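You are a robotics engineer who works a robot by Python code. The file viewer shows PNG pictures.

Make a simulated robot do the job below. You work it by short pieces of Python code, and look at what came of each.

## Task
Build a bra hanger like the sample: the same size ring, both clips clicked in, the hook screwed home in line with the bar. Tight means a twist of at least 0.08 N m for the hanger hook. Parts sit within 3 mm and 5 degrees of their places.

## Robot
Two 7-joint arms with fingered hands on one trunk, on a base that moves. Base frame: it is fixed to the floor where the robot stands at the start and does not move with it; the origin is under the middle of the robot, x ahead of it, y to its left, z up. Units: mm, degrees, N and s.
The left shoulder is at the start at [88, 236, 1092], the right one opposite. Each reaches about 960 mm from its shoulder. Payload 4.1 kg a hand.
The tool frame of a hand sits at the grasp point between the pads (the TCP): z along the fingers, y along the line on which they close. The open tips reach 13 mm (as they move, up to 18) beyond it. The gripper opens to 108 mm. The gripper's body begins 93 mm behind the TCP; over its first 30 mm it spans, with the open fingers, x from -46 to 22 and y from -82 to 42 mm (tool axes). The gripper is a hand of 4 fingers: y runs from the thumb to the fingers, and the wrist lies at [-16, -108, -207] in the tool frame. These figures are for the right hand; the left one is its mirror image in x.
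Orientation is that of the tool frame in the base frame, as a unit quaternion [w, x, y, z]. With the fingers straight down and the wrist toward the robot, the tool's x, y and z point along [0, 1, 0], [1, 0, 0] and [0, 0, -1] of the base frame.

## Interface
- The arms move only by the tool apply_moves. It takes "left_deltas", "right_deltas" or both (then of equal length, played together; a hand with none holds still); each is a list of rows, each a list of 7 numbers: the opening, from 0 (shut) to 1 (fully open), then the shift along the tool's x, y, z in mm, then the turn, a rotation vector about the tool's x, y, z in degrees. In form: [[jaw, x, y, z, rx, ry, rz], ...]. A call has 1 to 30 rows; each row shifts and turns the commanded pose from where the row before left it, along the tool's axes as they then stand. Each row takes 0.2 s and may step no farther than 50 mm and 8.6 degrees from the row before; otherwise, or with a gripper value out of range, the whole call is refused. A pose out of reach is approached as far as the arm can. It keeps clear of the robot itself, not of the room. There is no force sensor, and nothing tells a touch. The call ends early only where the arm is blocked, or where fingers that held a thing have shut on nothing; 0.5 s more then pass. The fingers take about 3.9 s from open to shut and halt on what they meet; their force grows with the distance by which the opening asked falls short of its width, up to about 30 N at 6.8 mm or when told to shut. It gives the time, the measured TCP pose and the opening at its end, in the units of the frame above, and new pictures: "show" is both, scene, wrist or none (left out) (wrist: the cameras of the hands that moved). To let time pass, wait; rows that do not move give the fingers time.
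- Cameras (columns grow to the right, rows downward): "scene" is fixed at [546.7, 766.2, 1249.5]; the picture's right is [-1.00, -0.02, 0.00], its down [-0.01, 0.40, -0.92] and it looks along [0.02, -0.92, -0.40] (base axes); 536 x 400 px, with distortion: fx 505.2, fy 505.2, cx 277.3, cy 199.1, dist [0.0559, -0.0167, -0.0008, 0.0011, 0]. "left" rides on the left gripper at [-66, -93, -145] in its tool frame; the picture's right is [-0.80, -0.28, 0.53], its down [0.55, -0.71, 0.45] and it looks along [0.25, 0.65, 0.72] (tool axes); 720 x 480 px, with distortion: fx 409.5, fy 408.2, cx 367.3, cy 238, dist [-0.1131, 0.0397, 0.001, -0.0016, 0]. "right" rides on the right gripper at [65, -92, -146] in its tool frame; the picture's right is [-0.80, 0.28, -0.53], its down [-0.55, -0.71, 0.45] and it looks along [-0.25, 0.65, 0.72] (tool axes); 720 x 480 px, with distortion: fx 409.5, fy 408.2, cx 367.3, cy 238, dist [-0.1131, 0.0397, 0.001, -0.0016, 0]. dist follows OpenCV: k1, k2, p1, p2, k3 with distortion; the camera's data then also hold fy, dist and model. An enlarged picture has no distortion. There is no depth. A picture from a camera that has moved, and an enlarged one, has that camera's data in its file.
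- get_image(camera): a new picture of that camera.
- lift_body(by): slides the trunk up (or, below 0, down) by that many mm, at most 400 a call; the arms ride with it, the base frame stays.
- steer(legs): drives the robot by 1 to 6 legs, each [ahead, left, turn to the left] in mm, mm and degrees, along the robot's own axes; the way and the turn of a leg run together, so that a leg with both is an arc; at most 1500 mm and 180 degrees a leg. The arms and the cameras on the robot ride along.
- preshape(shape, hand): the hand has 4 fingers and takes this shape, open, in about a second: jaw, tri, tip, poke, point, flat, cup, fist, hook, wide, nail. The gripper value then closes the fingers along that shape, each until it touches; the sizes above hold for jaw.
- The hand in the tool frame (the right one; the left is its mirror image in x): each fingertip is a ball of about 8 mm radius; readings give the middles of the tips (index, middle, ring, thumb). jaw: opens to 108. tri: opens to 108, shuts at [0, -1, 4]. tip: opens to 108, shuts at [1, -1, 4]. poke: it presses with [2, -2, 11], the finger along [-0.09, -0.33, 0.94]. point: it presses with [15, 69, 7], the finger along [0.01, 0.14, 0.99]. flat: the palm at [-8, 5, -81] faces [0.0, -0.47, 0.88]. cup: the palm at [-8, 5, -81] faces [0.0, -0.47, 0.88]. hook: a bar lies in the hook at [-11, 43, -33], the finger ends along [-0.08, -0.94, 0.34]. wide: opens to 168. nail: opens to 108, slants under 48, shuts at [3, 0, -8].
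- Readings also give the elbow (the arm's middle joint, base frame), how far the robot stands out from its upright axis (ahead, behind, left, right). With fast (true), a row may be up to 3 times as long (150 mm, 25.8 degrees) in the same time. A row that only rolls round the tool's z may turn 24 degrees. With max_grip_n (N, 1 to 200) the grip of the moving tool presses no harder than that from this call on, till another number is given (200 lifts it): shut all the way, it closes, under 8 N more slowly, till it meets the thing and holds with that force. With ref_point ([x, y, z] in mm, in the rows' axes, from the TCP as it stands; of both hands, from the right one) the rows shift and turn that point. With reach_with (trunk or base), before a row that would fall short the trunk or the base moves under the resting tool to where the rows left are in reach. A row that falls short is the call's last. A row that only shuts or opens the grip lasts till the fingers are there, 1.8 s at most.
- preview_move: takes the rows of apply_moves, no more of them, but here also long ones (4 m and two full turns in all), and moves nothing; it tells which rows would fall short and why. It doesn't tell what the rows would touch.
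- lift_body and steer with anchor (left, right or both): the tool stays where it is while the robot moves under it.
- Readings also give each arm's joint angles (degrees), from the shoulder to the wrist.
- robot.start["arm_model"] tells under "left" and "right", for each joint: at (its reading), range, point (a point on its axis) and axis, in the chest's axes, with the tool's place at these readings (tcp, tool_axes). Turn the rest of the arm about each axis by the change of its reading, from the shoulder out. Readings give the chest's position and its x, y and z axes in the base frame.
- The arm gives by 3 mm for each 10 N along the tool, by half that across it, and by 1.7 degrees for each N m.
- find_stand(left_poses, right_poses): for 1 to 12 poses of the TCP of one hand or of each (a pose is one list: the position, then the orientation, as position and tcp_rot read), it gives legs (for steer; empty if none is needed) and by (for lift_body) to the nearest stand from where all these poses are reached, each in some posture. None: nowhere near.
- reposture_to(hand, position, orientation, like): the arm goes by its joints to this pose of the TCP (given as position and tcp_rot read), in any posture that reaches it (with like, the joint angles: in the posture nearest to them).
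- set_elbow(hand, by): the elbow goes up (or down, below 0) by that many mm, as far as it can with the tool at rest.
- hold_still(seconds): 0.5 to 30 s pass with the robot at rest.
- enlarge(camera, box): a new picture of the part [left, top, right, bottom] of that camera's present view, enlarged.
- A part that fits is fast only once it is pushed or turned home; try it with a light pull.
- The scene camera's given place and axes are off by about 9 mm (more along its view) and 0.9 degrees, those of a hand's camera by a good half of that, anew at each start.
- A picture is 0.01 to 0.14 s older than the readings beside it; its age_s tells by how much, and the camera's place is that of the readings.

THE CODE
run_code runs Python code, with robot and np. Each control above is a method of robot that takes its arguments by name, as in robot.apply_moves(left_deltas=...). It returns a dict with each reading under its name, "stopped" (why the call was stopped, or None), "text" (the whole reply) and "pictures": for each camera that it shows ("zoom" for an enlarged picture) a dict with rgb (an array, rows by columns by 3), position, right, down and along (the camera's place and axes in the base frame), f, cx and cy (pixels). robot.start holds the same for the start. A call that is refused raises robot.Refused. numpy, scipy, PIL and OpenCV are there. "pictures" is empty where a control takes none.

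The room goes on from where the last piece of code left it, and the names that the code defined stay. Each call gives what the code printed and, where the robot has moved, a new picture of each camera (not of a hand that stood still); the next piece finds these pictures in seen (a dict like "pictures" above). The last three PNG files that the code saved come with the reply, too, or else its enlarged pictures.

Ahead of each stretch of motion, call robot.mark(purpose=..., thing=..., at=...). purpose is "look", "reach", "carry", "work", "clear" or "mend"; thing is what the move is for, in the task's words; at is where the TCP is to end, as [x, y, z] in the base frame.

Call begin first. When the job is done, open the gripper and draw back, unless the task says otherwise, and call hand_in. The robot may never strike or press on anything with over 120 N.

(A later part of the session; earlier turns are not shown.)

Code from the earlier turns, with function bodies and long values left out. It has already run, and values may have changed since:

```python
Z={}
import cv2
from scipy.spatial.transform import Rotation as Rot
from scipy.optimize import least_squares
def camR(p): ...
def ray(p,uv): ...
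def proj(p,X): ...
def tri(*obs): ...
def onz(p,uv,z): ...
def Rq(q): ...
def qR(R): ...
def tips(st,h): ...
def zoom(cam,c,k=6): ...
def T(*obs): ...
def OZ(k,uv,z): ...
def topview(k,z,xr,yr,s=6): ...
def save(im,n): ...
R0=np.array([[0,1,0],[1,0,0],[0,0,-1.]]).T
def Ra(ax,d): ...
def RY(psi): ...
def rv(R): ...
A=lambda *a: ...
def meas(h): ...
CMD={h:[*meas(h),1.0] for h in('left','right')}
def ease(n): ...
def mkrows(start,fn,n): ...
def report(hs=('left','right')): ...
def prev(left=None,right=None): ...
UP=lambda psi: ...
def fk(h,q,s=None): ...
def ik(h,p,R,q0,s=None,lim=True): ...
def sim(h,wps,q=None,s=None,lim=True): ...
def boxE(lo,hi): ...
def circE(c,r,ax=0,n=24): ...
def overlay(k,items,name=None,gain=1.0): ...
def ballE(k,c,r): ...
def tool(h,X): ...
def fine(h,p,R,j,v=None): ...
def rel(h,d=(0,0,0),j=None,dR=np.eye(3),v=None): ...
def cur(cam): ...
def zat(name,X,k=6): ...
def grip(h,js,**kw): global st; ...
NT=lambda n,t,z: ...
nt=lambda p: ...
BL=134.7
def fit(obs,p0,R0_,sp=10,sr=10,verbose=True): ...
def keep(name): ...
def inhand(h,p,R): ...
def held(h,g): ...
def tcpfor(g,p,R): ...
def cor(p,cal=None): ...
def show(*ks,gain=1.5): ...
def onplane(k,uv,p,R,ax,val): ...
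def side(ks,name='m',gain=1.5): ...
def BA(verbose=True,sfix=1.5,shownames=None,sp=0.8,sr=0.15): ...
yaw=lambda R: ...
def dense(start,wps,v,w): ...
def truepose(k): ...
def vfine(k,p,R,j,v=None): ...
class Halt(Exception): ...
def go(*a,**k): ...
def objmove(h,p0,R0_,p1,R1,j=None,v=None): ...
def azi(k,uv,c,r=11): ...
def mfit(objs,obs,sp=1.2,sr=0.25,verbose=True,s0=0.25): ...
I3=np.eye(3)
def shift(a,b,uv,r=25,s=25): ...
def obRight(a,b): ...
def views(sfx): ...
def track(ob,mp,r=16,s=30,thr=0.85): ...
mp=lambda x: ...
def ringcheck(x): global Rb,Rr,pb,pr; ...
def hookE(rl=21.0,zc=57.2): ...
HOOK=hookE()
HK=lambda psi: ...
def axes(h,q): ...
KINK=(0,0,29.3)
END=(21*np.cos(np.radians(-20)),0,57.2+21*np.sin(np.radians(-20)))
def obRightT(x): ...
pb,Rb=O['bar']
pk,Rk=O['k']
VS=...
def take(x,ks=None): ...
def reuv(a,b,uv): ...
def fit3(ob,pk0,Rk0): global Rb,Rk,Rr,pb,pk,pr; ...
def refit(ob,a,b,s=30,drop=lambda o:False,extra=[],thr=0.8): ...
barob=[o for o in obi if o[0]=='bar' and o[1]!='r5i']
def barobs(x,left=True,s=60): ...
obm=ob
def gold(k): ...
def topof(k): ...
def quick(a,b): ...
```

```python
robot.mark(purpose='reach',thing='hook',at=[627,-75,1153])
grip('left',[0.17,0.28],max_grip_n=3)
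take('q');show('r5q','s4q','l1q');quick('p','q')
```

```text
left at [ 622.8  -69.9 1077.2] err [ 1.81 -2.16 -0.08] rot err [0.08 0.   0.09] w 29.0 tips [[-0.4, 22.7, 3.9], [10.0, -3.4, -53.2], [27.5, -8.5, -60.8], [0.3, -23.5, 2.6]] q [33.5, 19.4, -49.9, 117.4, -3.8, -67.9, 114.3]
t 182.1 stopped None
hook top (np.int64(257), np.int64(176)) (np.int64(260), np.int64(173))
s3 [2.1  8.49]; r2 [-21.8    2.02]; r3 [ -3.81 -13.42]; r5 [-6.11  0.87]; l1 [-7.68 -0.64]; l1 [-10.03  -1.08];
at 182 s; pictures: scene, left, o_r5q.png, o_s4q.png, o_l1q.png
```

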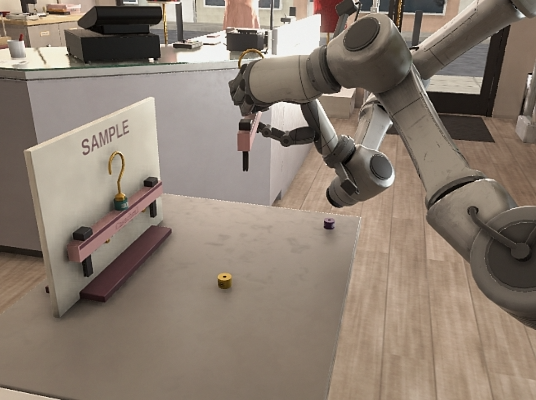

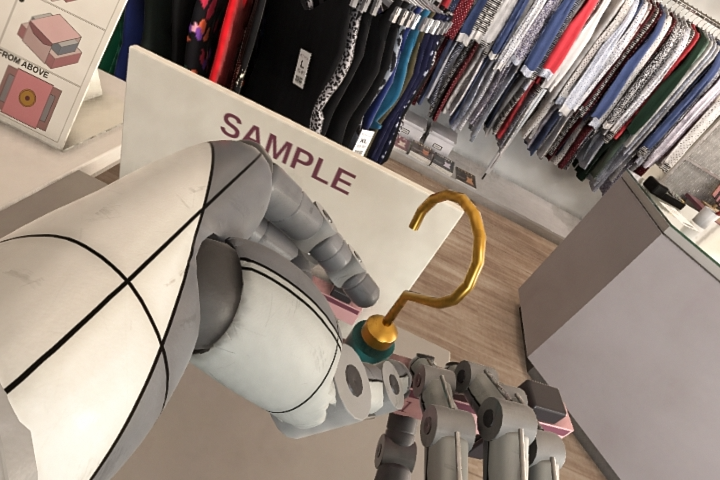

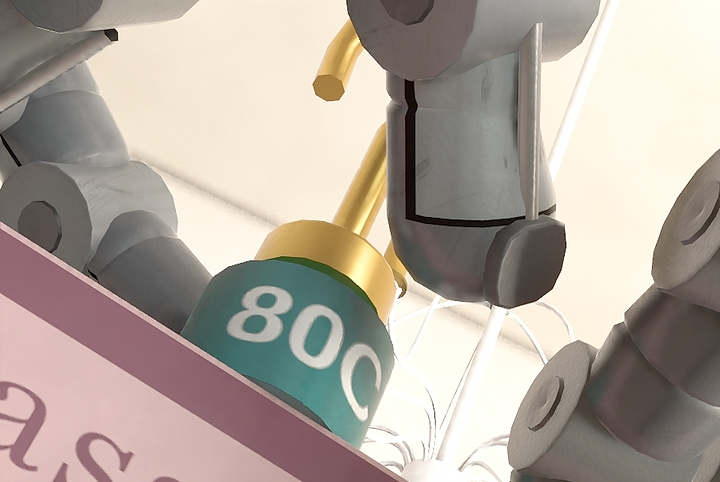

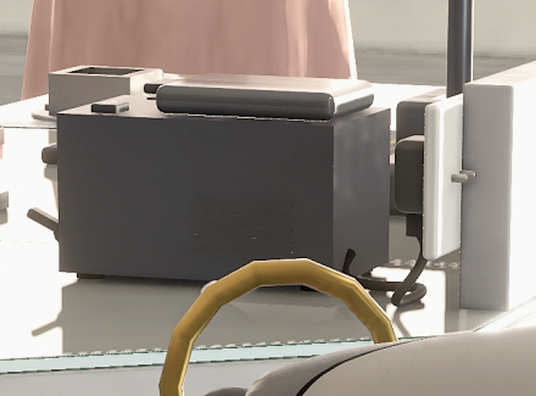

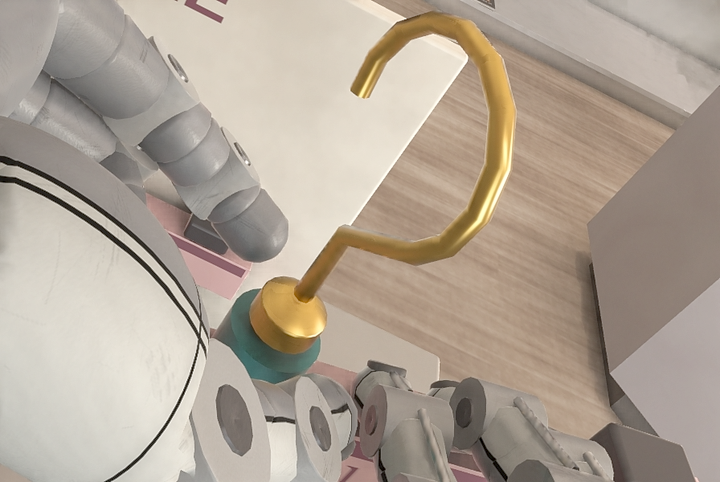

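```python
az=A(np.cos(np.radians(108)),np.sin(np.radians(108)),0);s,Rs_=CMD['left'][:2]
top=A(626,-74.5,1150.3)
WL=[(s+28*az+A(0,0,10),Rs_,0.28,9),(s+38*az+A(0,0,85),Ra('z',-10)@Ra('x',-42)@R0,0.3),(top+A(-2,1,36),RY(-72),0.3)]
o=prev(left=WL);assert 'every row is in reach' in o['text']
go(left=WL,v=20)
st=robot.preshape(shape='tri',hand='left');CMD['left'][2]=1.0;report(['left'])
VS.update({'s5':('scene',(249,82),4),'r6':('right',(345,175),2.6)})
take('r',['s2','s3','s5','r2','r3','r5','r6']);zat('l4r',A(626,-75,1105),2.6);show('s5r','r6r','l4r')
```

```text
every row is in reach
left fingertips at the last pose, as now bent (base frame): [[634.0, -97.0, 1182.0], [635.0, -68.0, 1239.0], [650.0, -59.0, 1246.0], [620.0, -53.0, 1183.0]]
left at [ 625.7  -74.4 1184.8] err [ 1.7 -0.9 -1.5] rot err [ 0.11  0.02 -0.05] w 30.8 tips [[-1.4, 23.5, 5.4], [9.3, -3.8, -51.3], [27.5, -8.5, -60.8], [1.7, -23.7, 2.2]] q [80.9, 34.9, -56.0, 101.9, 83.5, -68.7, 10.2]
t 186.4 stopped None
left at [ 625.1  -75.3 1184.4] err [ 1.1 -1.8 -1.9] rot err [ 0.   -0.    0.06] w 100.0 tips [[-8.6, 59.1, 3.7], [8.1, 53.6, 3.8], [27.5, -8.5, -60.8], [6.8, -60.2, 2.0]] q [80.9, 35.0, -56.0, 102.0, 83.4, -68.6, 10.4]
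t 187.3 stopped None
at 187 s; pictures: scene, left, o_s5r.png, o_r6r.png, o_l4r.png
```

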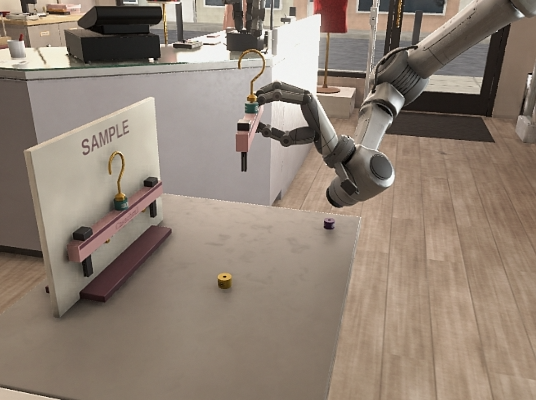

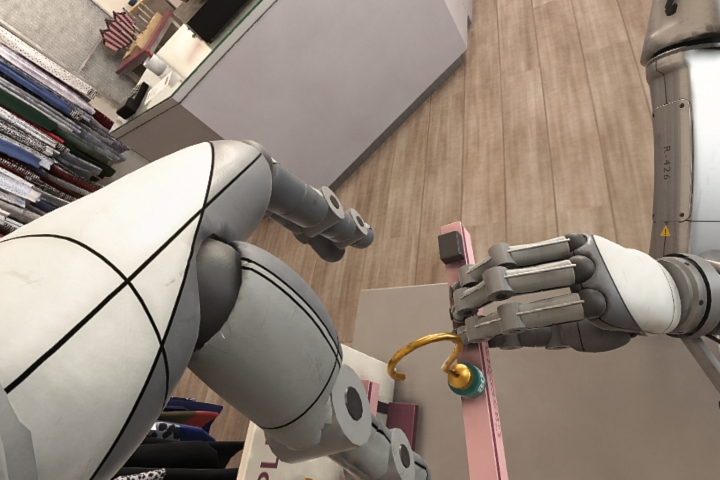

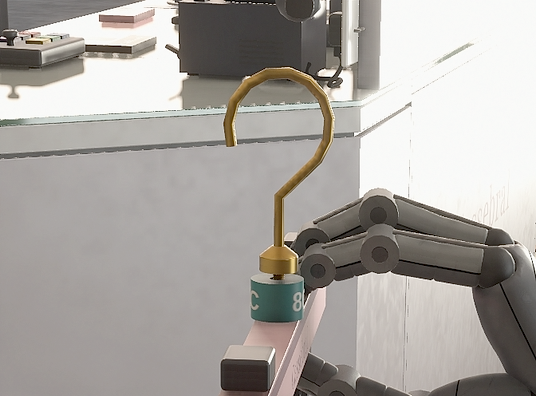

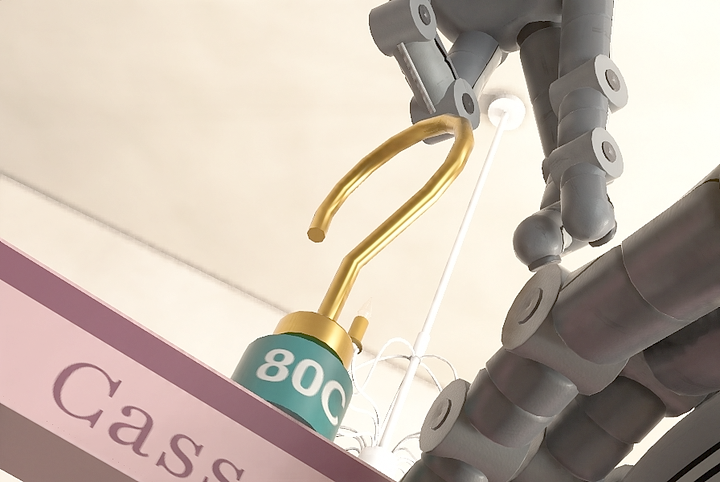

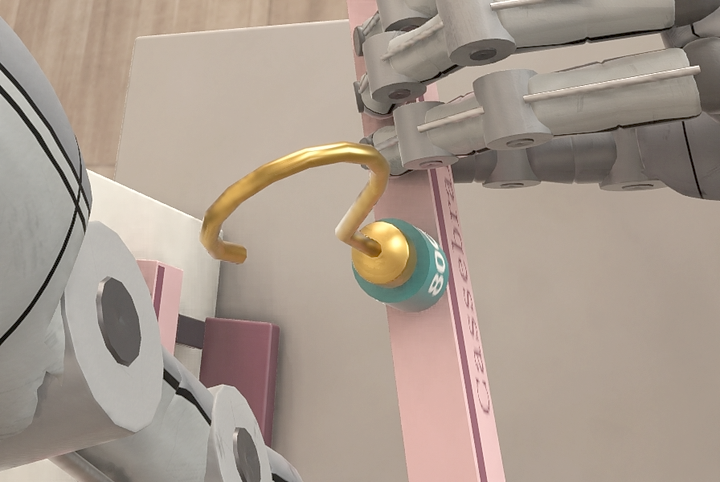

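```python
Z['l5r']=zoom('left',(455,245),6);show('s2r','r5r','l5r')
def barobs(x,s=60):
    return track([o for o in barob if o[1][0]!='l'],{k+'i':k+x for k in('r2','r3','s3')},r=16,s=s,thr=0.75)
print(barobs('r'))
```

```text
[('bar', 'r2r', (np.float64(79.33608144521804), np.float64(33.78321036696457)), (0, 134.7, 9)), ('bar', 'r2r', (np.float64(236.88856400549525), np.float64(467.17928775586176)), (-26, 100.3, -4.6)), ('bar', 'r3r', (np.float64(516.3723605126137), np.float64(290.73541472852116)), (-26, -134.7, 9)), ('bar', 'r3r', (np.float64(360.5894908651246), np.float64(314.1217833757403)), (-26, -134.7, -9)), ('bar', 'r3r', (np.float64(511.9931671321971), np.float64(14.839533705263193)), (0, -134.7, 9)), ('bar', 's3r', (np.float64(198.98056727647747), np.float64(191.360243156553)), (0, 134.7, -9)), ('bar', 's3r', (np.float64(274.95910683274167), np.float64(194.85087756812567)), (0, 134.7, 9)), ('bar', 's3r', (np.float64(201.32264523766895), np.float64(296.4012092500927)), (-26, 134.7, -9)), ('bar', 's3r', (np.float64(275.26802599429993), np.float64(298.7888329774135)), (-26, 134.7, 9))]
at 187 s; pictures: o_s2r.png, o_r5r.png, o_l5r.png
```

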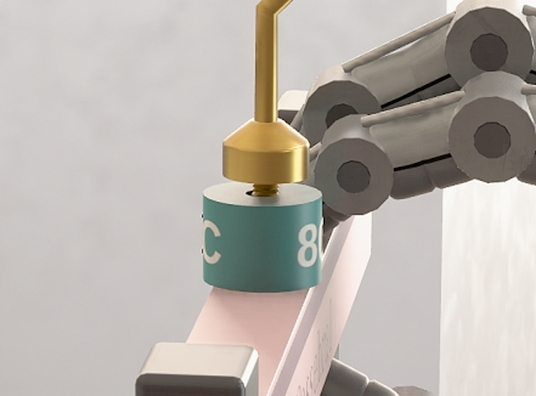

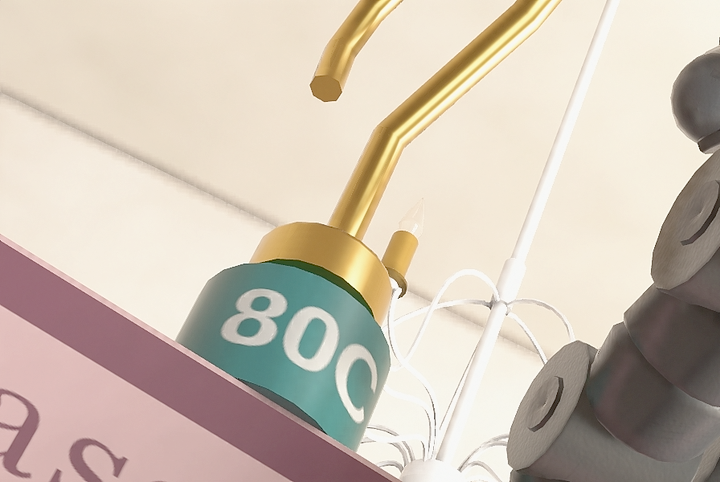

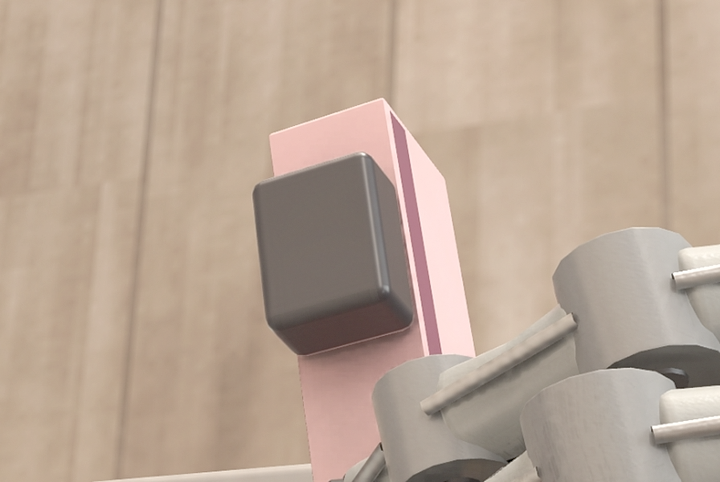

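```python
ob=barobs('r')+[('bar','r5r',(0,235),(0,BL,9),(0,0,9)),('bar','l5r',(269,134),(0,-BL,-9)),('bar','l5r',(383,98),(0,-BL,9)),('bar','l5r',(446,179),(-26,-BL,9)),('bar','l4r',(407,481),(0,0,-9),(0,50,-9)),('bar','l4r',(505,481),(-26,0,9),(-26,50,9)),
('ring','s2r',(202.5,240),'cyl',11),('ring','s2r',(323,240),'cyl',11),('ring','s2r',(262,293),'c',0,11),('ring','s2r',(262,205.5),'c',16,11),('ring','r5r',(192,309),'cyl',11),('ring','r5r',(374,407),'cyl',11),('ring','r5r',(265,263),'c',16,11),
('k','s2r',(222,162),'cyl',8),('k','s2r',(309,162),'cyl',8),('k','s2r',(265,185),'c',0,8),('k','s2r',(266,9),KINK),('k','r5r',(326,88),END),('k','r5r',(390,136),KINK),('k','r5r',(305,222),'c',6,8),('k','r5r',(394,292),'c',6,8),('k','s5r',(231,146),END),('k','s5r',(281,72),(0,0,77.9)),('k','l4r',(345,231),KINK),('k','l4r',(239,255),END),('k','l4r',(372,248),(0,0,10))]
fit3(ob,A(626,-75,1071),Ra('z',18.3))
def status(): 
    print('gap',((pk-pb)@Rb)[0]-16,'off axis',((pk-pb)@Rb)[1:],'hook az',yaw(Rk),'bar left az',np.degrees(np.arctan2(Rb[1,1],Rb[0,1])),'top',pk+Rk@A(0,0,78))
status();print(truepose('l4r')[0],CMD['left'][0])
for k in('l4r','r6r','s5r'):overlay(k,[(HOOK,pk,Rk)],gain=1.2)
```

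```text
bar p [ 626.52  -73.62 1051.97] rot [ 0.21  0.29 -0.83] z axis [-1.    0.01  0.01] sd [0.58 1.01 0.59 0.12 0.31 0.1 ]
ring p [ 626.9   -73.8  1051.99] rot [ 0.22  0.02 -0.  ] z axis [ 0. -0.  1.] sd [0.59 0.93 0.63 0.97 1.   0.1 ]
k p [ 626.53  -74.18 1072.03] rot [-0.57 -0.42 18.99] z axis [-0.01  0.01  1.  ] sd [0.57 0.91 0.59 0.55 0.2  1.1 ]
left [ 0.66  0.7  -1.15 -0.08  0.23 -0.13]
right [-0.84  0.35 -0.83  0.02 -0.17 -0.1 ]
scene [-0.14 -0.27  0.26  0.01 -0.01  0.  ]
res [-0.03  0.15 -0.14 -0.01 -0.11 -0.12 -0.02 -0.01  0.07  0.17  0.12  0.08 -0.04 -0.17 -0.07 -0.04  0.    0.01  0.12 -0.12  0.07  0.1  -0.17  0.02  0.02  0.01
  0.06  0.11  0.19  0.05 -0.12 -0.08 -0.14 -0.09 -0.09  0.08  0.74  0.13  0.32  0.02 -0.1  -0.17  0.3  -0.24 -0.22  0.3  -0.14 -0.23  0.54 -0.21  0.3   0.09
 -0.14  0.08 -0.03]
ring rel [ 0.38 -0.18  0.02] tip rel ring top [ -0.16  -0.54 -20.96] tip rel hole [ 0.23 -0.78 -4.94] bar up [ 0.28 -0.22 57.3 ] hook up [-0.5   0.49 57.3 ]
gap 4.058672482987934 off axis [-0.49  0.08] hook az 18.98698107176963 bar left az 89.16780368452784 top [ 625.84  -73.51 1150.02]
[ 623.57  -73.81 1184.06] [ 624.   -73.5 1186.3]
at 187 s; pictures: o_l4r.png, o_r6r.png, o_s5r.png
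```

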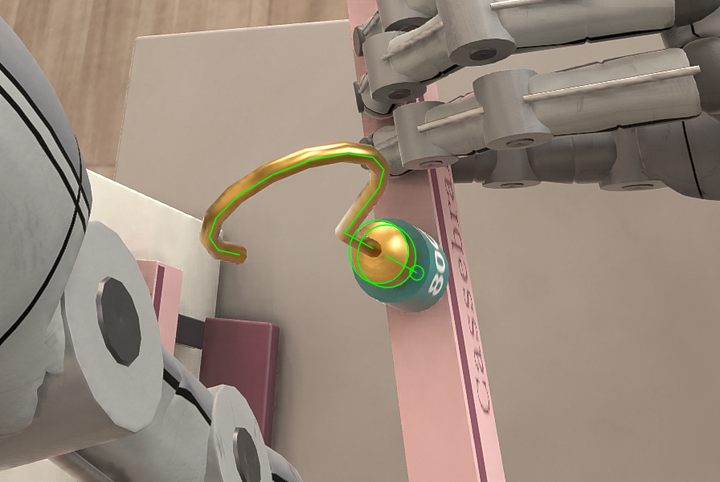

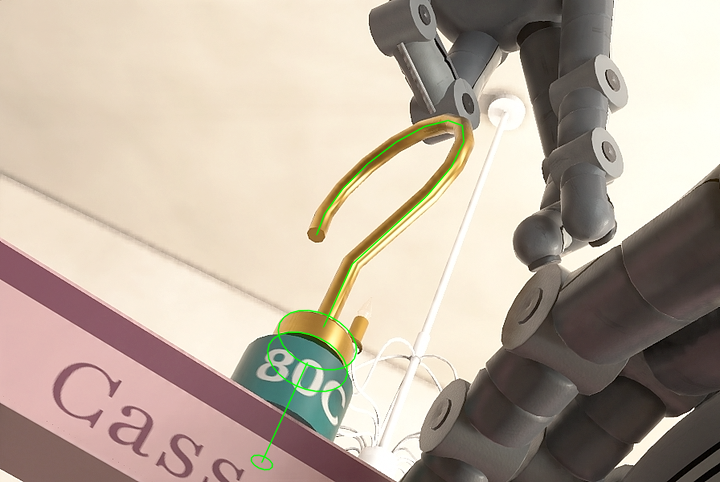

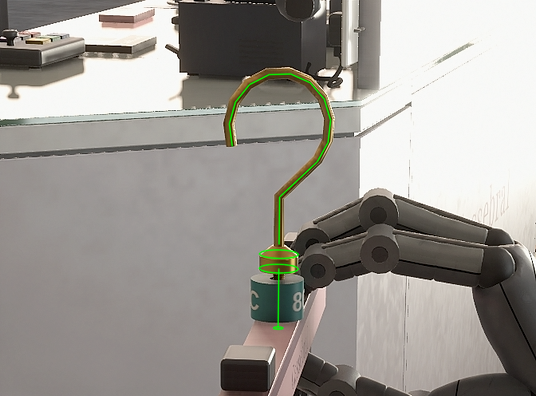

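```python
top=A(626.1,-73.8,1150.3);psi=-71
tc=top+A(0,0,2.6)+RY(psi)@A(0,0.5,0)
e=[tc-A(0.6,-0.9,-1.5),RY(psi),0.17]
go(left=[(e[0]+A(0,0,14),e[1],0.35),e])
VS.update({'l6':('left',(410,335),3.2),'s6':('scene',(250,58),6)})
take('s',['s5','s6','r6','l6']);show('s6s','r6s','l6s')
o=prev(left=[rel('left',dR=Ra('z',-a)) for a in(45,80,90,100,110,120)]);o=prev(left=[rel('left',dR=Ra('z',a)) for a in(45,70,80,90,100,110)])
```

```text
left at [ 627.6  -74.6 1153.6] err [ 1.94 -1.23 -0.8 ] rot err [ 0.09  0.13 -0.47] w 21.1 tips [[-9.3, 15.3, 3.6], [9.5, 15.8, 4.0], [27.5, -8.5, -60.8], [1.0, -19.5, 2.8]] q [78.6, 34.6, -58.3, 102.3, 80.6, -66.2, 10.8]
t 193.5 stopped None
left hand would fall short: row 6 (row 6: joint 6 at its end (1 is at the shoulder); short by 1.0 mm and 10.0 degrees; the last pose is in reach with the trunk moved by 100.0 mm; with reach_with the robot looks for a place from which the rows are in reach)
left fingertips at the last pose, as now bent (base frame): [[614.0, -63.0, 1150.0], [611.0, -80.0, 1150.0], [631.0, -103.0, 1214.0], [647.0, -79.0, 1151.0]]
every row is in reach
left fingertips at the last pose, as now bent (base frame): [[646.0, -72.0, 1150.0], [635.0, -58.0, 1150.0], [605.0, -59.0, 1214.0], [613.0, -86.0, 1151.0]]
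at 193 s; pictures: scene, left, o_s6s.png, o_r6s.png, o_l6s.png
```

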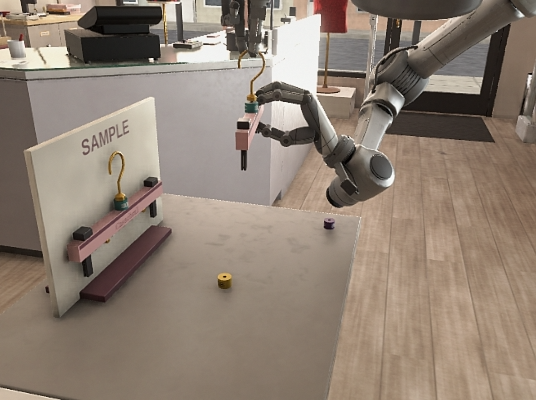

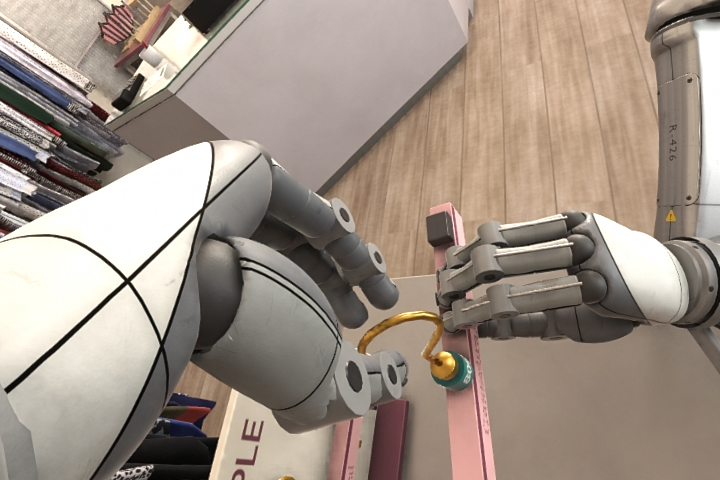

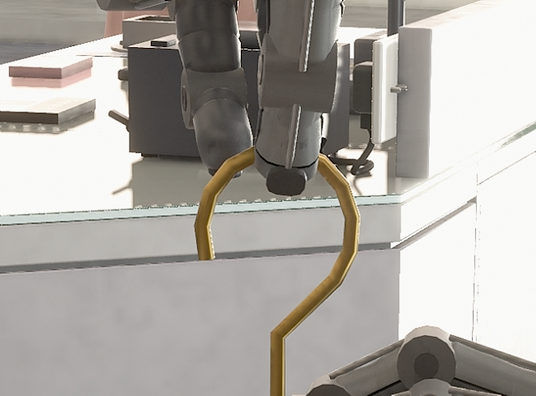

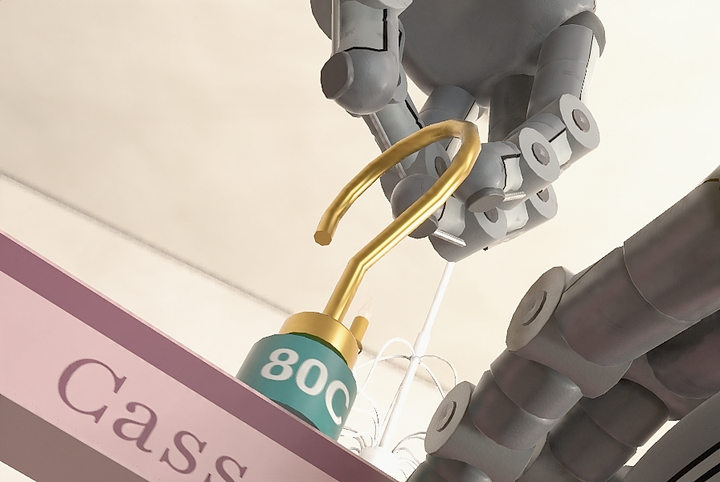

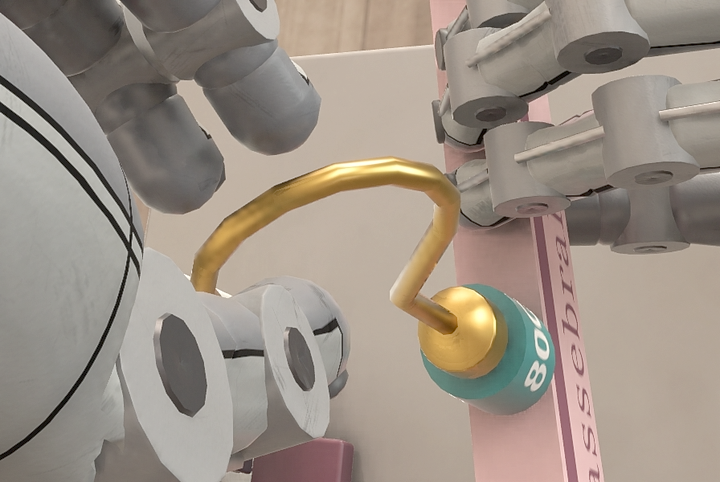

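```python
tp=tips(st,'left')
ob=[('k','s6s',(278,333),KINK),('k','r6s',(358,264),KINK),('k','l6s',(404,298),KINK),('k','s6s',(206,260),END),('k','r6s',(323,238),END),('k','l6s',(449,323),(0,0,10)),('k','s6s',(278,390),'cyl',0.0),('k','r6s',(333,312),'cyl',0.0),
('m','s6s',(223,147),(0,0,0)),('m','r6s',(415,200),(0,0,0)),('m','l6s',(178,168),(0,0,0)),('t','s6s',(288,156),(0,0,0)),('t','r6s',(365,82),(0,0,0)),('t','l6s',(290,338),(0,0,0)),('i','r6s',(493,170),(0,0,0)),('i','l6s',(274,110),(0,0,0))]
O=mfit({'k':(pk,Rk,2,2),'i':(tp[0],I3,4,.1),'m':(tp[1],I3,4,.1),'t':(tp[3],I3,4,.1)},ob);pk,Rk=O['k']
for n in 'imt':print(n,(O[n][0]-pk)@Rk)
print(pk+Rk@A(0,0,78),truepose('l6s')[0])
```

```text
k p [ 626.04  -74.92 1072.32] rot [ 0.96  0.71 18.63] z axis [ 0.01 -0.01  1.  ] sd [0.6  0.89 0.58 0.68 0.42 1.16]
i p [ 623.07  -93.54 1150.78] rot [-0.  0.  0.] z axis [0. 0. 1.] sd [0.6  0.92 0.66 0.1  0.1  0.1 ]
m p [ 642.33  -86.24 1149.5 ] rot [-0. -0.  0.] z axis [-0.  0.  1.] sd [0.6  0.92 0.58 0.1  0.1  0.1 ]
t p [ 623.01  -58.08 1150.4 ] rot [-0. -0. -0.] z axis [-0.  0.  1.] sd [0.57 0.86 0.59 0.1  0.1  0.1 ]
left [ 1.3  -0.5  -1.29 -0.37  0.05  0.04]
right [-0.66  0.31  1.24 -0.09 -0.25 -0.18]
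scene [-0.09  0.18  0.03 -0.01 -0.   -0.  ]
res [ 0.07  0.32  0.    0.03 -0.13  0.1  -0.04 -0.35 -0.12  0.   -0.09  0.2   0.23  0.34  0.19 -0.33  0.92  0.5  -0.15  1.15 -0.46  0.4   0.27 -0.52 -0.07 -0.17
 -1.4  -0.15  0.49 -1.31]
i [ -9.5  -15.24  78.66]
m [ 11.09 -14.51  77.56]
t [ 1.78 18.36 77.77]
[ 627.2   -76.05 1150.31] [ 625.89  -73.16 1153.67]
at 193 s; pictures: none, as the robot has not moved
```

```python
robot.mark(purpose='work',thing='hook',at=[float(x) for x in tc])
go(left=[rel('left',(-0.3,-0.5,-1.2),j=0.115)],n=2,max_grip_n=6)
grip('left',[0.0],max_grip_n=6)
take('t',['s2','s3','s5','s6','r2','r3','r6','l6']);show('s5t','r6t','l6t')
```

```text
left at [ 628.3  -75.9 1154.2] err [ 2.94 -2.03  1.  ] rot err [ 0.09  0.13 -0.47] w 13.0 tips [[-8.8, 14.5, 4.2], [8.4, 14.5, 4.1], [27.1, -7.9, -58.9], [-0.5, -14.6, 3.9]] q [78.6, 34.5, -58.3, 102.4, 80.5, -66.2, 10.8]
t 194.7 stopped None
left at [ 628.3  -76.  1154.1] err [ 2.94 -2.13  0.9 ] rot err [ 0.09  0.13 -0.47] w 2.7 tips [[-9.4, 7.3, 4.0], [9.9, 7.6, 4.3], [27.1, -7.8, -63.2], [-1.7, -9.5, 3.5]] q [78.5, 34.5, -58.3, 102.4, 80.4, -66.2, 10.8]
t 196.0 stopped None
at 196 s; pictures: scene, left, o_s5t.png, o_r6t.png, o_l6t.png
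```

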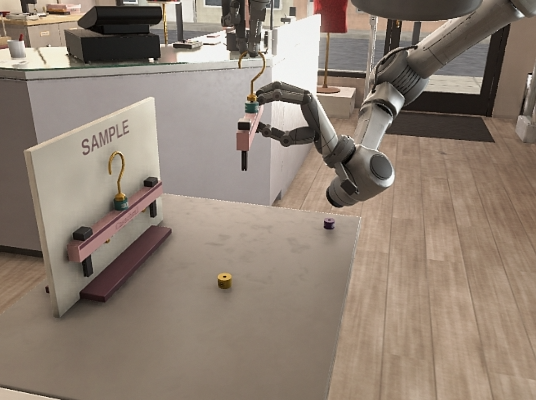

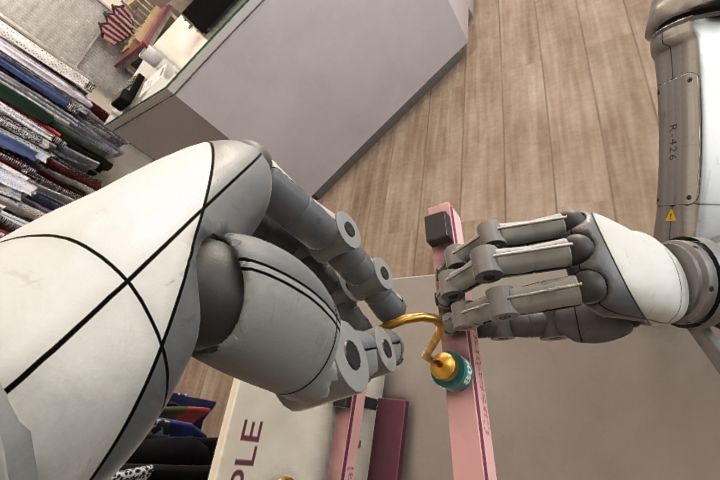

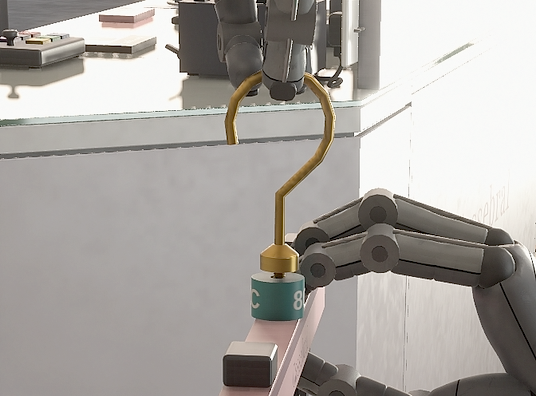

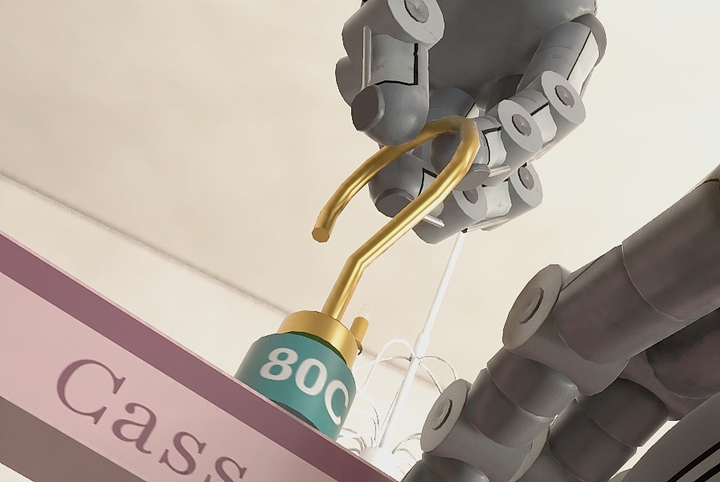

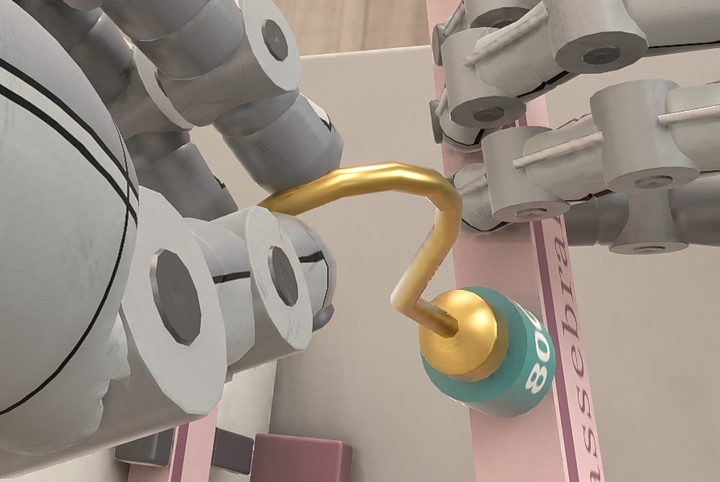

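```python
go(left=[rel('left',(0,0,-1.0),dR=Ra('z',-100))],w=8.2);psi-=100
KS=['s2','s3','s5','s6','r2','r3','r6','l6']
take('u',KS);side(['s2t','s2u'],'m1');show('r6u','s5u')
```

```text
left at [ 630.2  -76.1 1151.8] err [ 4.84 -2.23 -0.4 ] rot err [0.16 0.01 0.08] w 1.1 tips [[-9.3, 8.4, 4.2], [9.0, 7.2, 3.8], [27.1, -3.2, -71.1], [-1.7, -9.5, 3.5]] q [95.5, 8.5, -60.0, 42.7, 118.3, -115.2, -107.4]
t 199.5 stopped None
at 199 s; pictures: scene, right, left, m1.png, o_r6u.png, o_s5u.png
```

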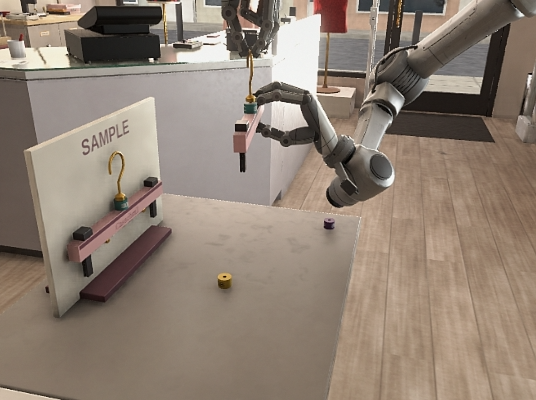

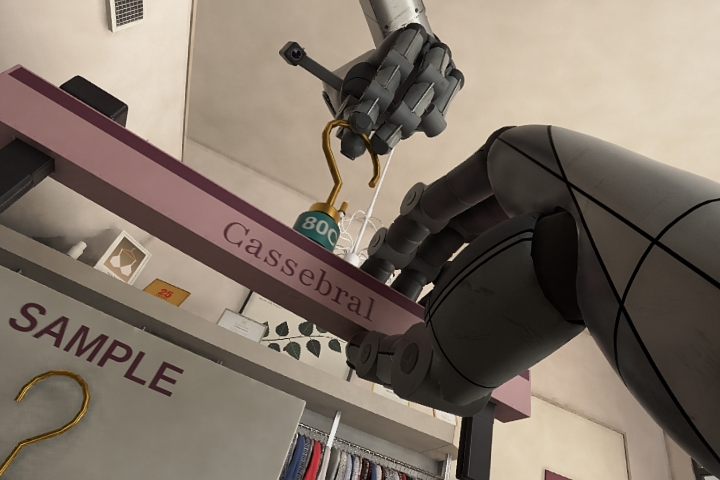

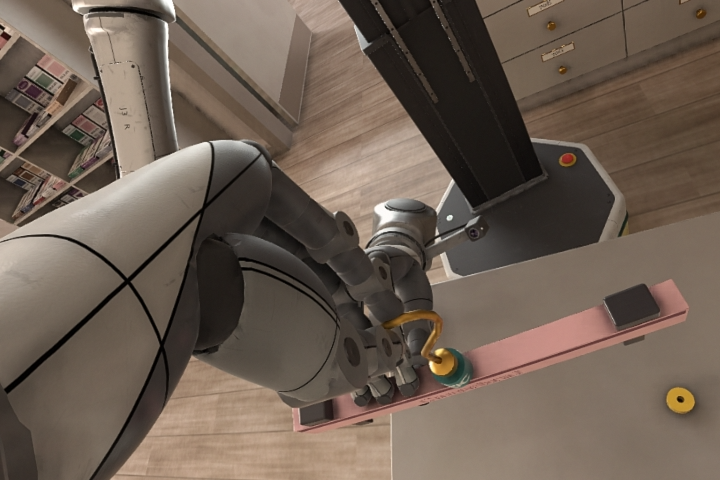

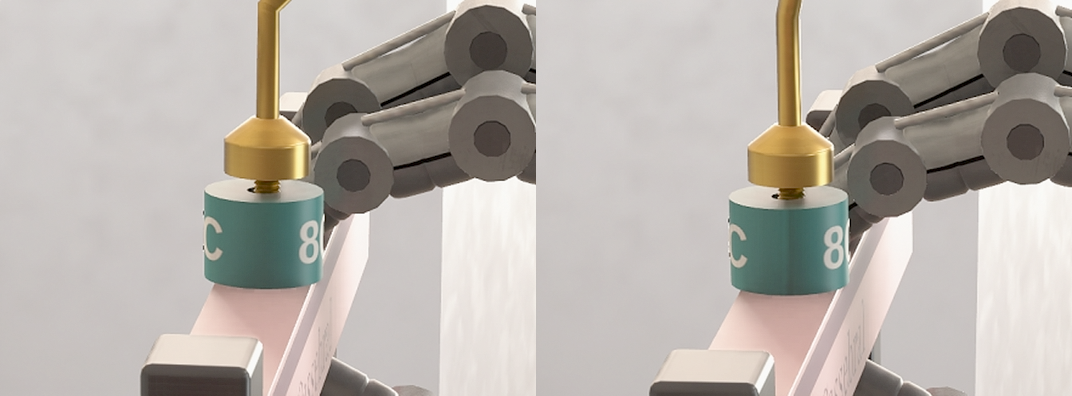

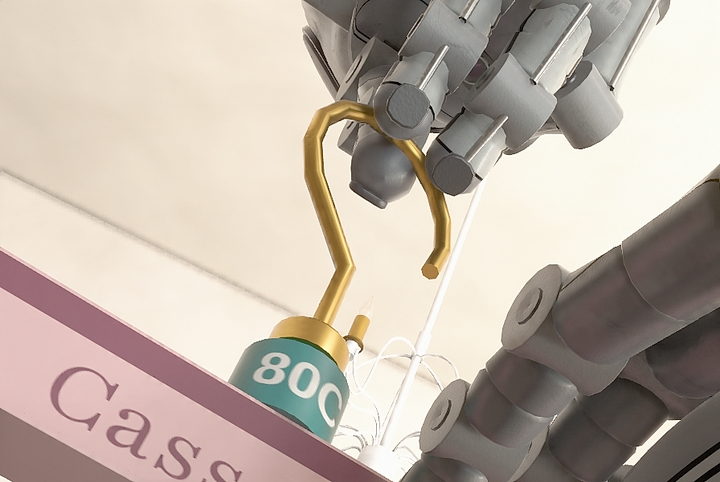

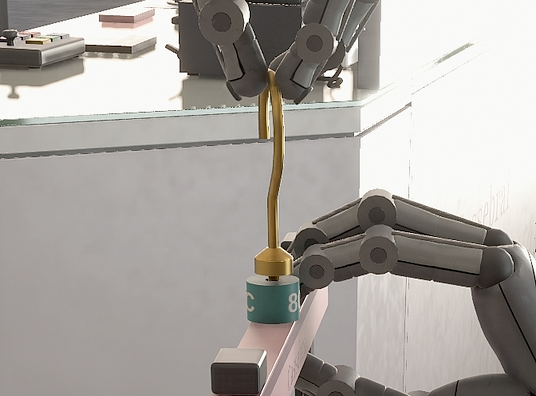

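```python
def gapof(k):
    im=Z[k]['rgb'].astype(float);r,g,b=im[...,0],im[...,1],im[...,2];s=r+g+b+1
    te=(g-r)/s;go_=(r-b)/s
    tm=te>0.06;ys,xs=np.nonzero(tm[170:330]);cx=int(round(xs.mean()))
    gm=gold(k);w=gm[90:200].sum(1).astype(float)
    # row where the cone is 12 mm wide; lower front edge of the ring
    sc=Z[k]['f']/868.;i=np.nonzero(w>10*sc)[0][0];rows=np.arange(i-6,i+7);a=np.polyfit(w[rows],rows+90,1);yc=np.polyval(a,10*sc)
    p=te[:,cx-12:cx+13].mean(1);top=np.median(p[235:270]);j=250+np.nonzero(p[250:]<(top-0.03)/2)[0][0];yb=j-1+(p[j-1]-(top-0.03)/2)/(p[j-1]-p[j])
    j=240-np.nonzero(p[240::-1]<top/2)[0][0];yt=j+(top/2-p[j])/(p[j+1]-p[j])
    return (yb-yc)/sc/0.975,(yt-yc)/sc/0.975
g0=np.array(gapof('s2r'))
for k in('s2r','s2t','s2u'):print(k,np.array(gapof(k))-g0+4.0)
print(shift('s2t','s2u',(267,150),28,20),shift('s2t','s2u',(310,245),20,20))
```

```text
s2r [4. 4.]
s2t [3.9  3.91]
s2u [3.74 3.86]
(array([254.2 , 157.32]), np.float32(0.98035264)) (array([299.08, 250.47]), np.float32(0.8371386))
at 199 s; pictures: none, as the robot has not moved
```

```python
from scipy.spatial import cKDTree
CL=np.concatenate([np.linspace(a,b,40) for a,b in HOOK[:12]])
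REF={'s5':cor(Z['s5r']),'r6':cor(Z['r6r'])}
def goldm(k):
    h=cv2.cvtColor(Z[k]['rgb'],cv2.COLOR_RGB2HSV);m=((h[...,0]>12)&(h[...,0]<32)&(h[...,1]>105)&(h[...,2]>30)).astype(np.uint8)
    return cv2.morphologyEx(cv2.morphologyEx(m,cv2.MORPH_CLOSE,np.ones((5,5))),cv2.MORPH_OPEN,np.ones((3,3)))
def hookfit(x,az,p0=None,draw=False):
    p0=pk if p0 is None else p0;x0=np.r_[p0,0,0,az]
    mk=lambda v:(v[:3],Rot.from_rotvec(np.radians([v[3],v[4],0])).as_matrix()@Ra('z',v[5]))
    px={k:np.argwhere(goldm(k+x))[::3,::-1].astype(float) for k in REF}
    for lim in(8,4,3):
        sel={};p,R=mk(x0)
        for k,q in REF.items():
            sc=((p+R@A(0,0,50)-q['position'])@q['along'])/q['f'];d,i=cKDTree(proj(q,p+CL@R.T)).query(px[k]);sel[k]=(px[k][(d*sc<lim)&(i>(22 if lim>4 else 14))],sc)
        def r(v):
            p,R=mk(v);return np.concatenate([cKDTree(proj(q,p+CL@R.T)).query(sel[k][0])[0]*sel[k][1]/np.sqrt(len(sel[k][0])) for k,q in REF.items()])
        x0=least_squares(r,x0,diff_step=None,x_scale=1.0,jac=lambda v:np.array([(r(v+e)-r(v-e))/0.2 for e in np.eye(6)*0.1]).T,max_nfev=25).x
    p,R=mk(x0);print(x,'collar',p,'top',p+R@A(0,0,78),'lean',R[:2,2]*57.3,'az %.1f'%x0[5],'gap',np.array(gapof('s2'+x))-g0+4.0,'bar in hand',shift('r2r','r2'+x,(79,34),20,45)[0]-A(79,34),shift('r3r','r3'+x,(516,291),20,45)[0]-A(516,291))
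    return p,R
hookfit('r',19);hookfit('t',19);hookfit('u',-81)
grip('left',[0.17])
take('v',KS);hookfit('v',-81)
def back(a=180,lift=14):
    global st
    n=int(np.ceil(a/22.5));j=CMD['left'][2]
    st=robot.apply_moves(left_deltas=[[j,0,0,-lift*0.55,0,0,0],[j,0,0,-lift*0.45,0,0,0]]+[[j,0,0,0,0,0,-a/n]]*n)
    if st['stopped']: print(st['text']);CMD['left']=[*meas('left'),j];raise Halt()
    CMD['left']=rel('left',(0,0,lift),dR=Ra('z',a));report(['left'])
o=prev(left=[rel('left',(0,0,14),dR=Ra('z',a)) for a in(0,45,90,135,179.9)]);assert 'every row is in reach' in o['text']
back();psi+=180
take('w',KS);hookfit('w',-81);show('s5w','r6w','l6w')
```

```text
r collar [ 625.82  -73.91 1071.74] top [ 626.69  -74.33 1149.73] lean [ 0.63 -0.31] az 19.3 gap [4. 4.] bar in hand [-0.    0.02] [-0.01 -0.  ]
t collar [ 626.13  -74.22 1072.16] top [ 626.17  -75.75 1150.14] lean [ 0.03 -1.12] az 19.6 gap [3.9  3.91] bar in hand [ 16.18 -11.28] [-3.72 10.72]
u collar [ 628.57  -74.21 1071.56] top [ 630.37  -74.14 1149.54] lean [1.32 0.05] az -76.1 gap [3.74 3.86] bar in hand [-1.13 24.81] [13.07 -8.37]
left at [ 628.5  -75.3 1152.1] err [ 3.14 -1.43 -0.1 ] rot err [ 0.25 -0.06  0.24] w 16.9 tips [[-9.3, 17.1, 3.7], [9.1, 17.2, 4.6], [27.4, -6.7, -59.9], [0.1, -17.3, 2.8]] q [95.1, 9.4, -60.0, 44.6, 118.6, -114.7, -106.5]
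t 201.9 stopped None
v collar [ 626.57  -75.11 1072.07] top [ 627.47  -77.23 1150.03] lean [ 0.66 -1.56] az -74.7 gap [3.55 3.49] bar in hand [ 39.95 -14.78] [-1.63 23.69]
every row is in reach
left fingertips at the last pose, as now bent (base frame): [[646.0, -81.0, 1161.0], [643.0, -64.0, 1161.0], [617.0, -50.0, 1225.0], [611.0, -78.0, 1162.0]]
left at [ 626.9  -76.6 1164.9] err [ 1.54 -2.73 -1.3 ] rot err [-0.16 -0.01 -0.08] w 16.9 tips [[-9.3, 17.1, 3.7], [9.1, 17.2, 4.6], [27.4, -6.7, -59.9], [0.1, -17.3, 2.8]] q [112.7, 30.6, -98.6, 108.6, 71.6, -75.0, 115.1]
t 205.4 stopped None
w collar [ 626.38  -74.8  1072.29] top [ 627.9   -76.94 1150.25] lean [ 1.11 -1.58] az -75.2 gap [3.53 3.49] bar in hand [37.98 -8.83] [ 2.94 19.97]
at 205 s; pictures: scene, left, o_s5w.png, o_r6w.png, o_l6w.png
```

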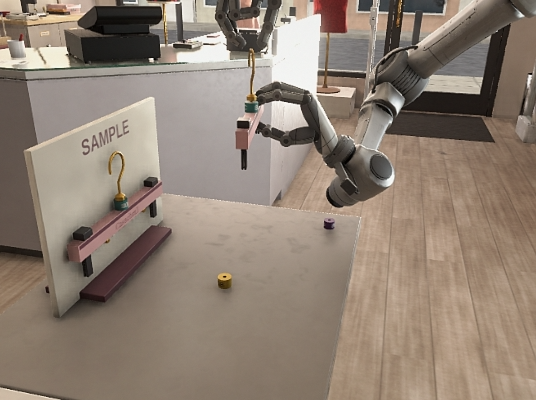

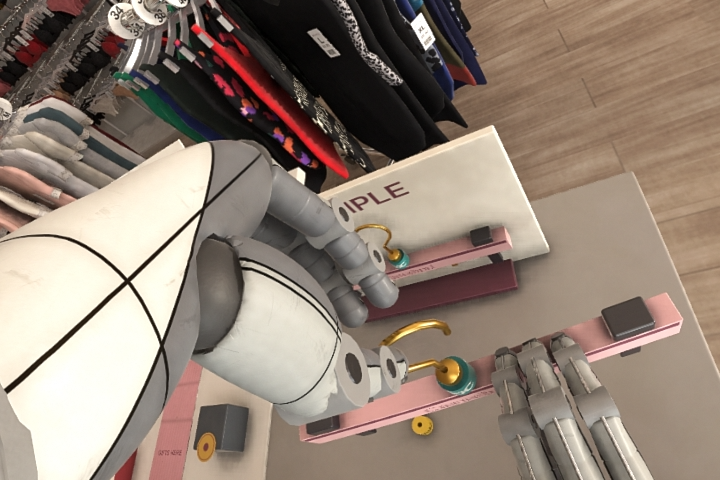

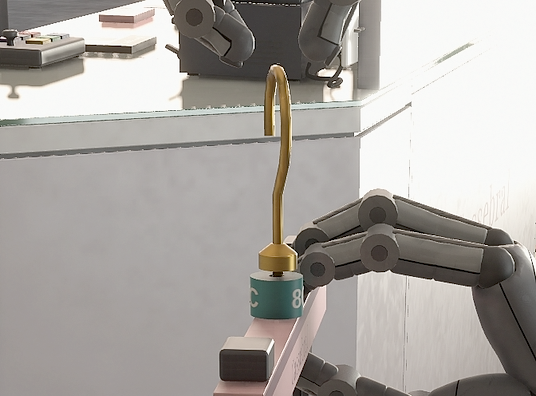

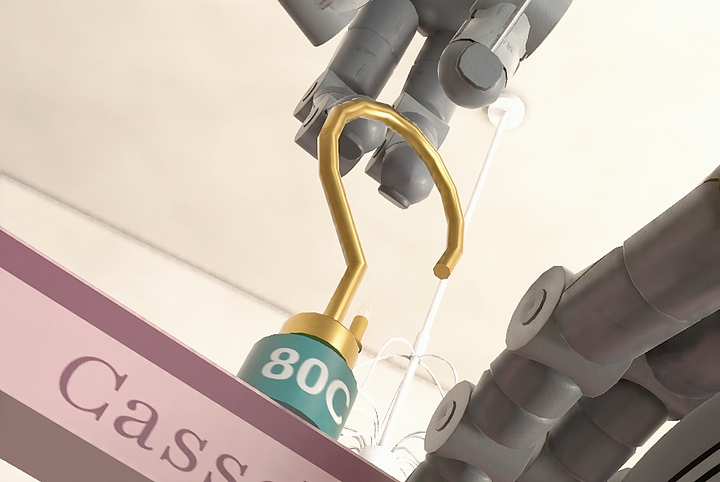

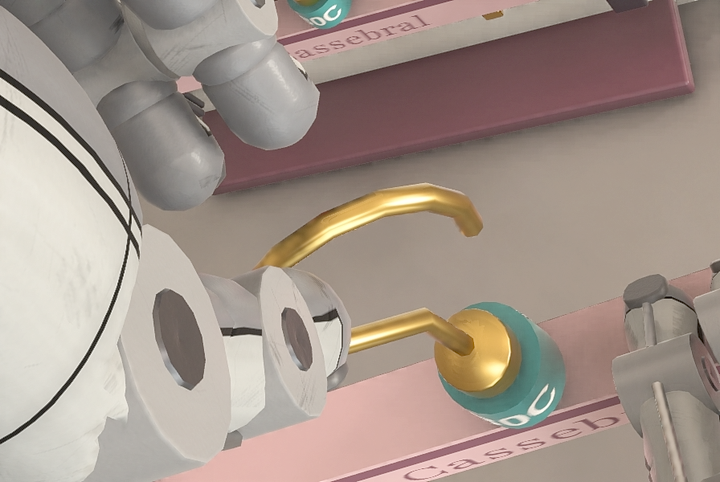

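```python
AX=CMD['left'][0].copy();AX[2]=0;ZG=CMD['left'][0][2]-13.6-3.5  # commanded height = ZG + gap
def offs(ps): return A(np.interp(ps,[-171,-75,15],[-2,0,-1]),np.interp(ps,[-171,-75,15],[-1,0,0.5]),0)
def at(ps,gap,j,dz=0): return [AX+offs(ps)+A(0,0,ZG+gap+dz),RY(ps),j]
def regrip(ps,gap,f=6):
    global psi
    psi=ps;go(left=[at(ps,gap,0.16,7)+[7],at(ps,gap,0.115)+[5]]);grip('left',[0.0],max_grip_n=f)
def turn(ps,g1,g2,w=8.3):
    global psi
    go(left=[at((psi+ps)/2,(g1+g2)/2,0),at(ps,g2,0)],w=w);psi=ps
regrip(15,3.5)
take('x',KS);hookfit('x',-75)
turn(-171,3.5,2.8)
take('y',KS);hookfit('y',-255);show('s5y','r6y','l6y')
```

```text
left at [ 624.9  -73.9 1153.1] err [ 0.54 -0.53  0.5 ] rot err [-0.18  0.14  0.02] w 11.4 tips [[-9.1, 14.2, 3.3], [9.3, 13.9, 4.0], [27.4, -6.7, -59.9], [0.2, -14.3, 3.1]] q [112.1, 28.8, -99.1, 107.8, 72.7, -78.0, 120.6]
t 207.4 stopped None
left at [ 625.3  -74.1 1152.8] err [ 0.94 -0.73  0.2 ] rot err [-0.18  0.14 -0.05] w 0.1 tips [[-9.5, 6.2, 4.5], [8.3, 7.2, 5.2], [27.1, -7.2, -64.5], [-0.8, -9.1, 2.5]] q [112.1, 28.8, -99.1, 107.7, 72.7, -78.0, 120.5]
t 208.7 stopped None
x collar [ 626.94  -75.13 1072.46] top [ 627.57  -77.2  1150.43] lean [ 0.47 -1.52] az -75.1 gap [3.47 3.47] bar in hand [ 42.28 -13.64] [ 0.99 22.99]
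left at [ 627.8  -77.6 1152.3] err [ 4.44 -2.73  0.4 ] rot err [-0.34  0.14  0.01] w 0.1 tips [[-10.1, 7.7, 4.4], [9.3, 7.4, 4.4], [27.6, -3.9, -70.0], [-1.3, -8.4, 3.9]] q [97.0, 10.0, -65.0, 44.0, 123.3, -112.6, -108.2]
t 214.0 stopped None
y collar [ 626.84  -73.83 1070.42] top [ 627.44  -72.92 1148.41] lean [0.44 0.66] az -258.6 gap [3.43 3.46] bar in hand [-12.52  10.03] [  3.97 -13.03]
at 214 s; pictures: scene, left, o_s5y.png, o_r6y.png, o_l6y.png
```

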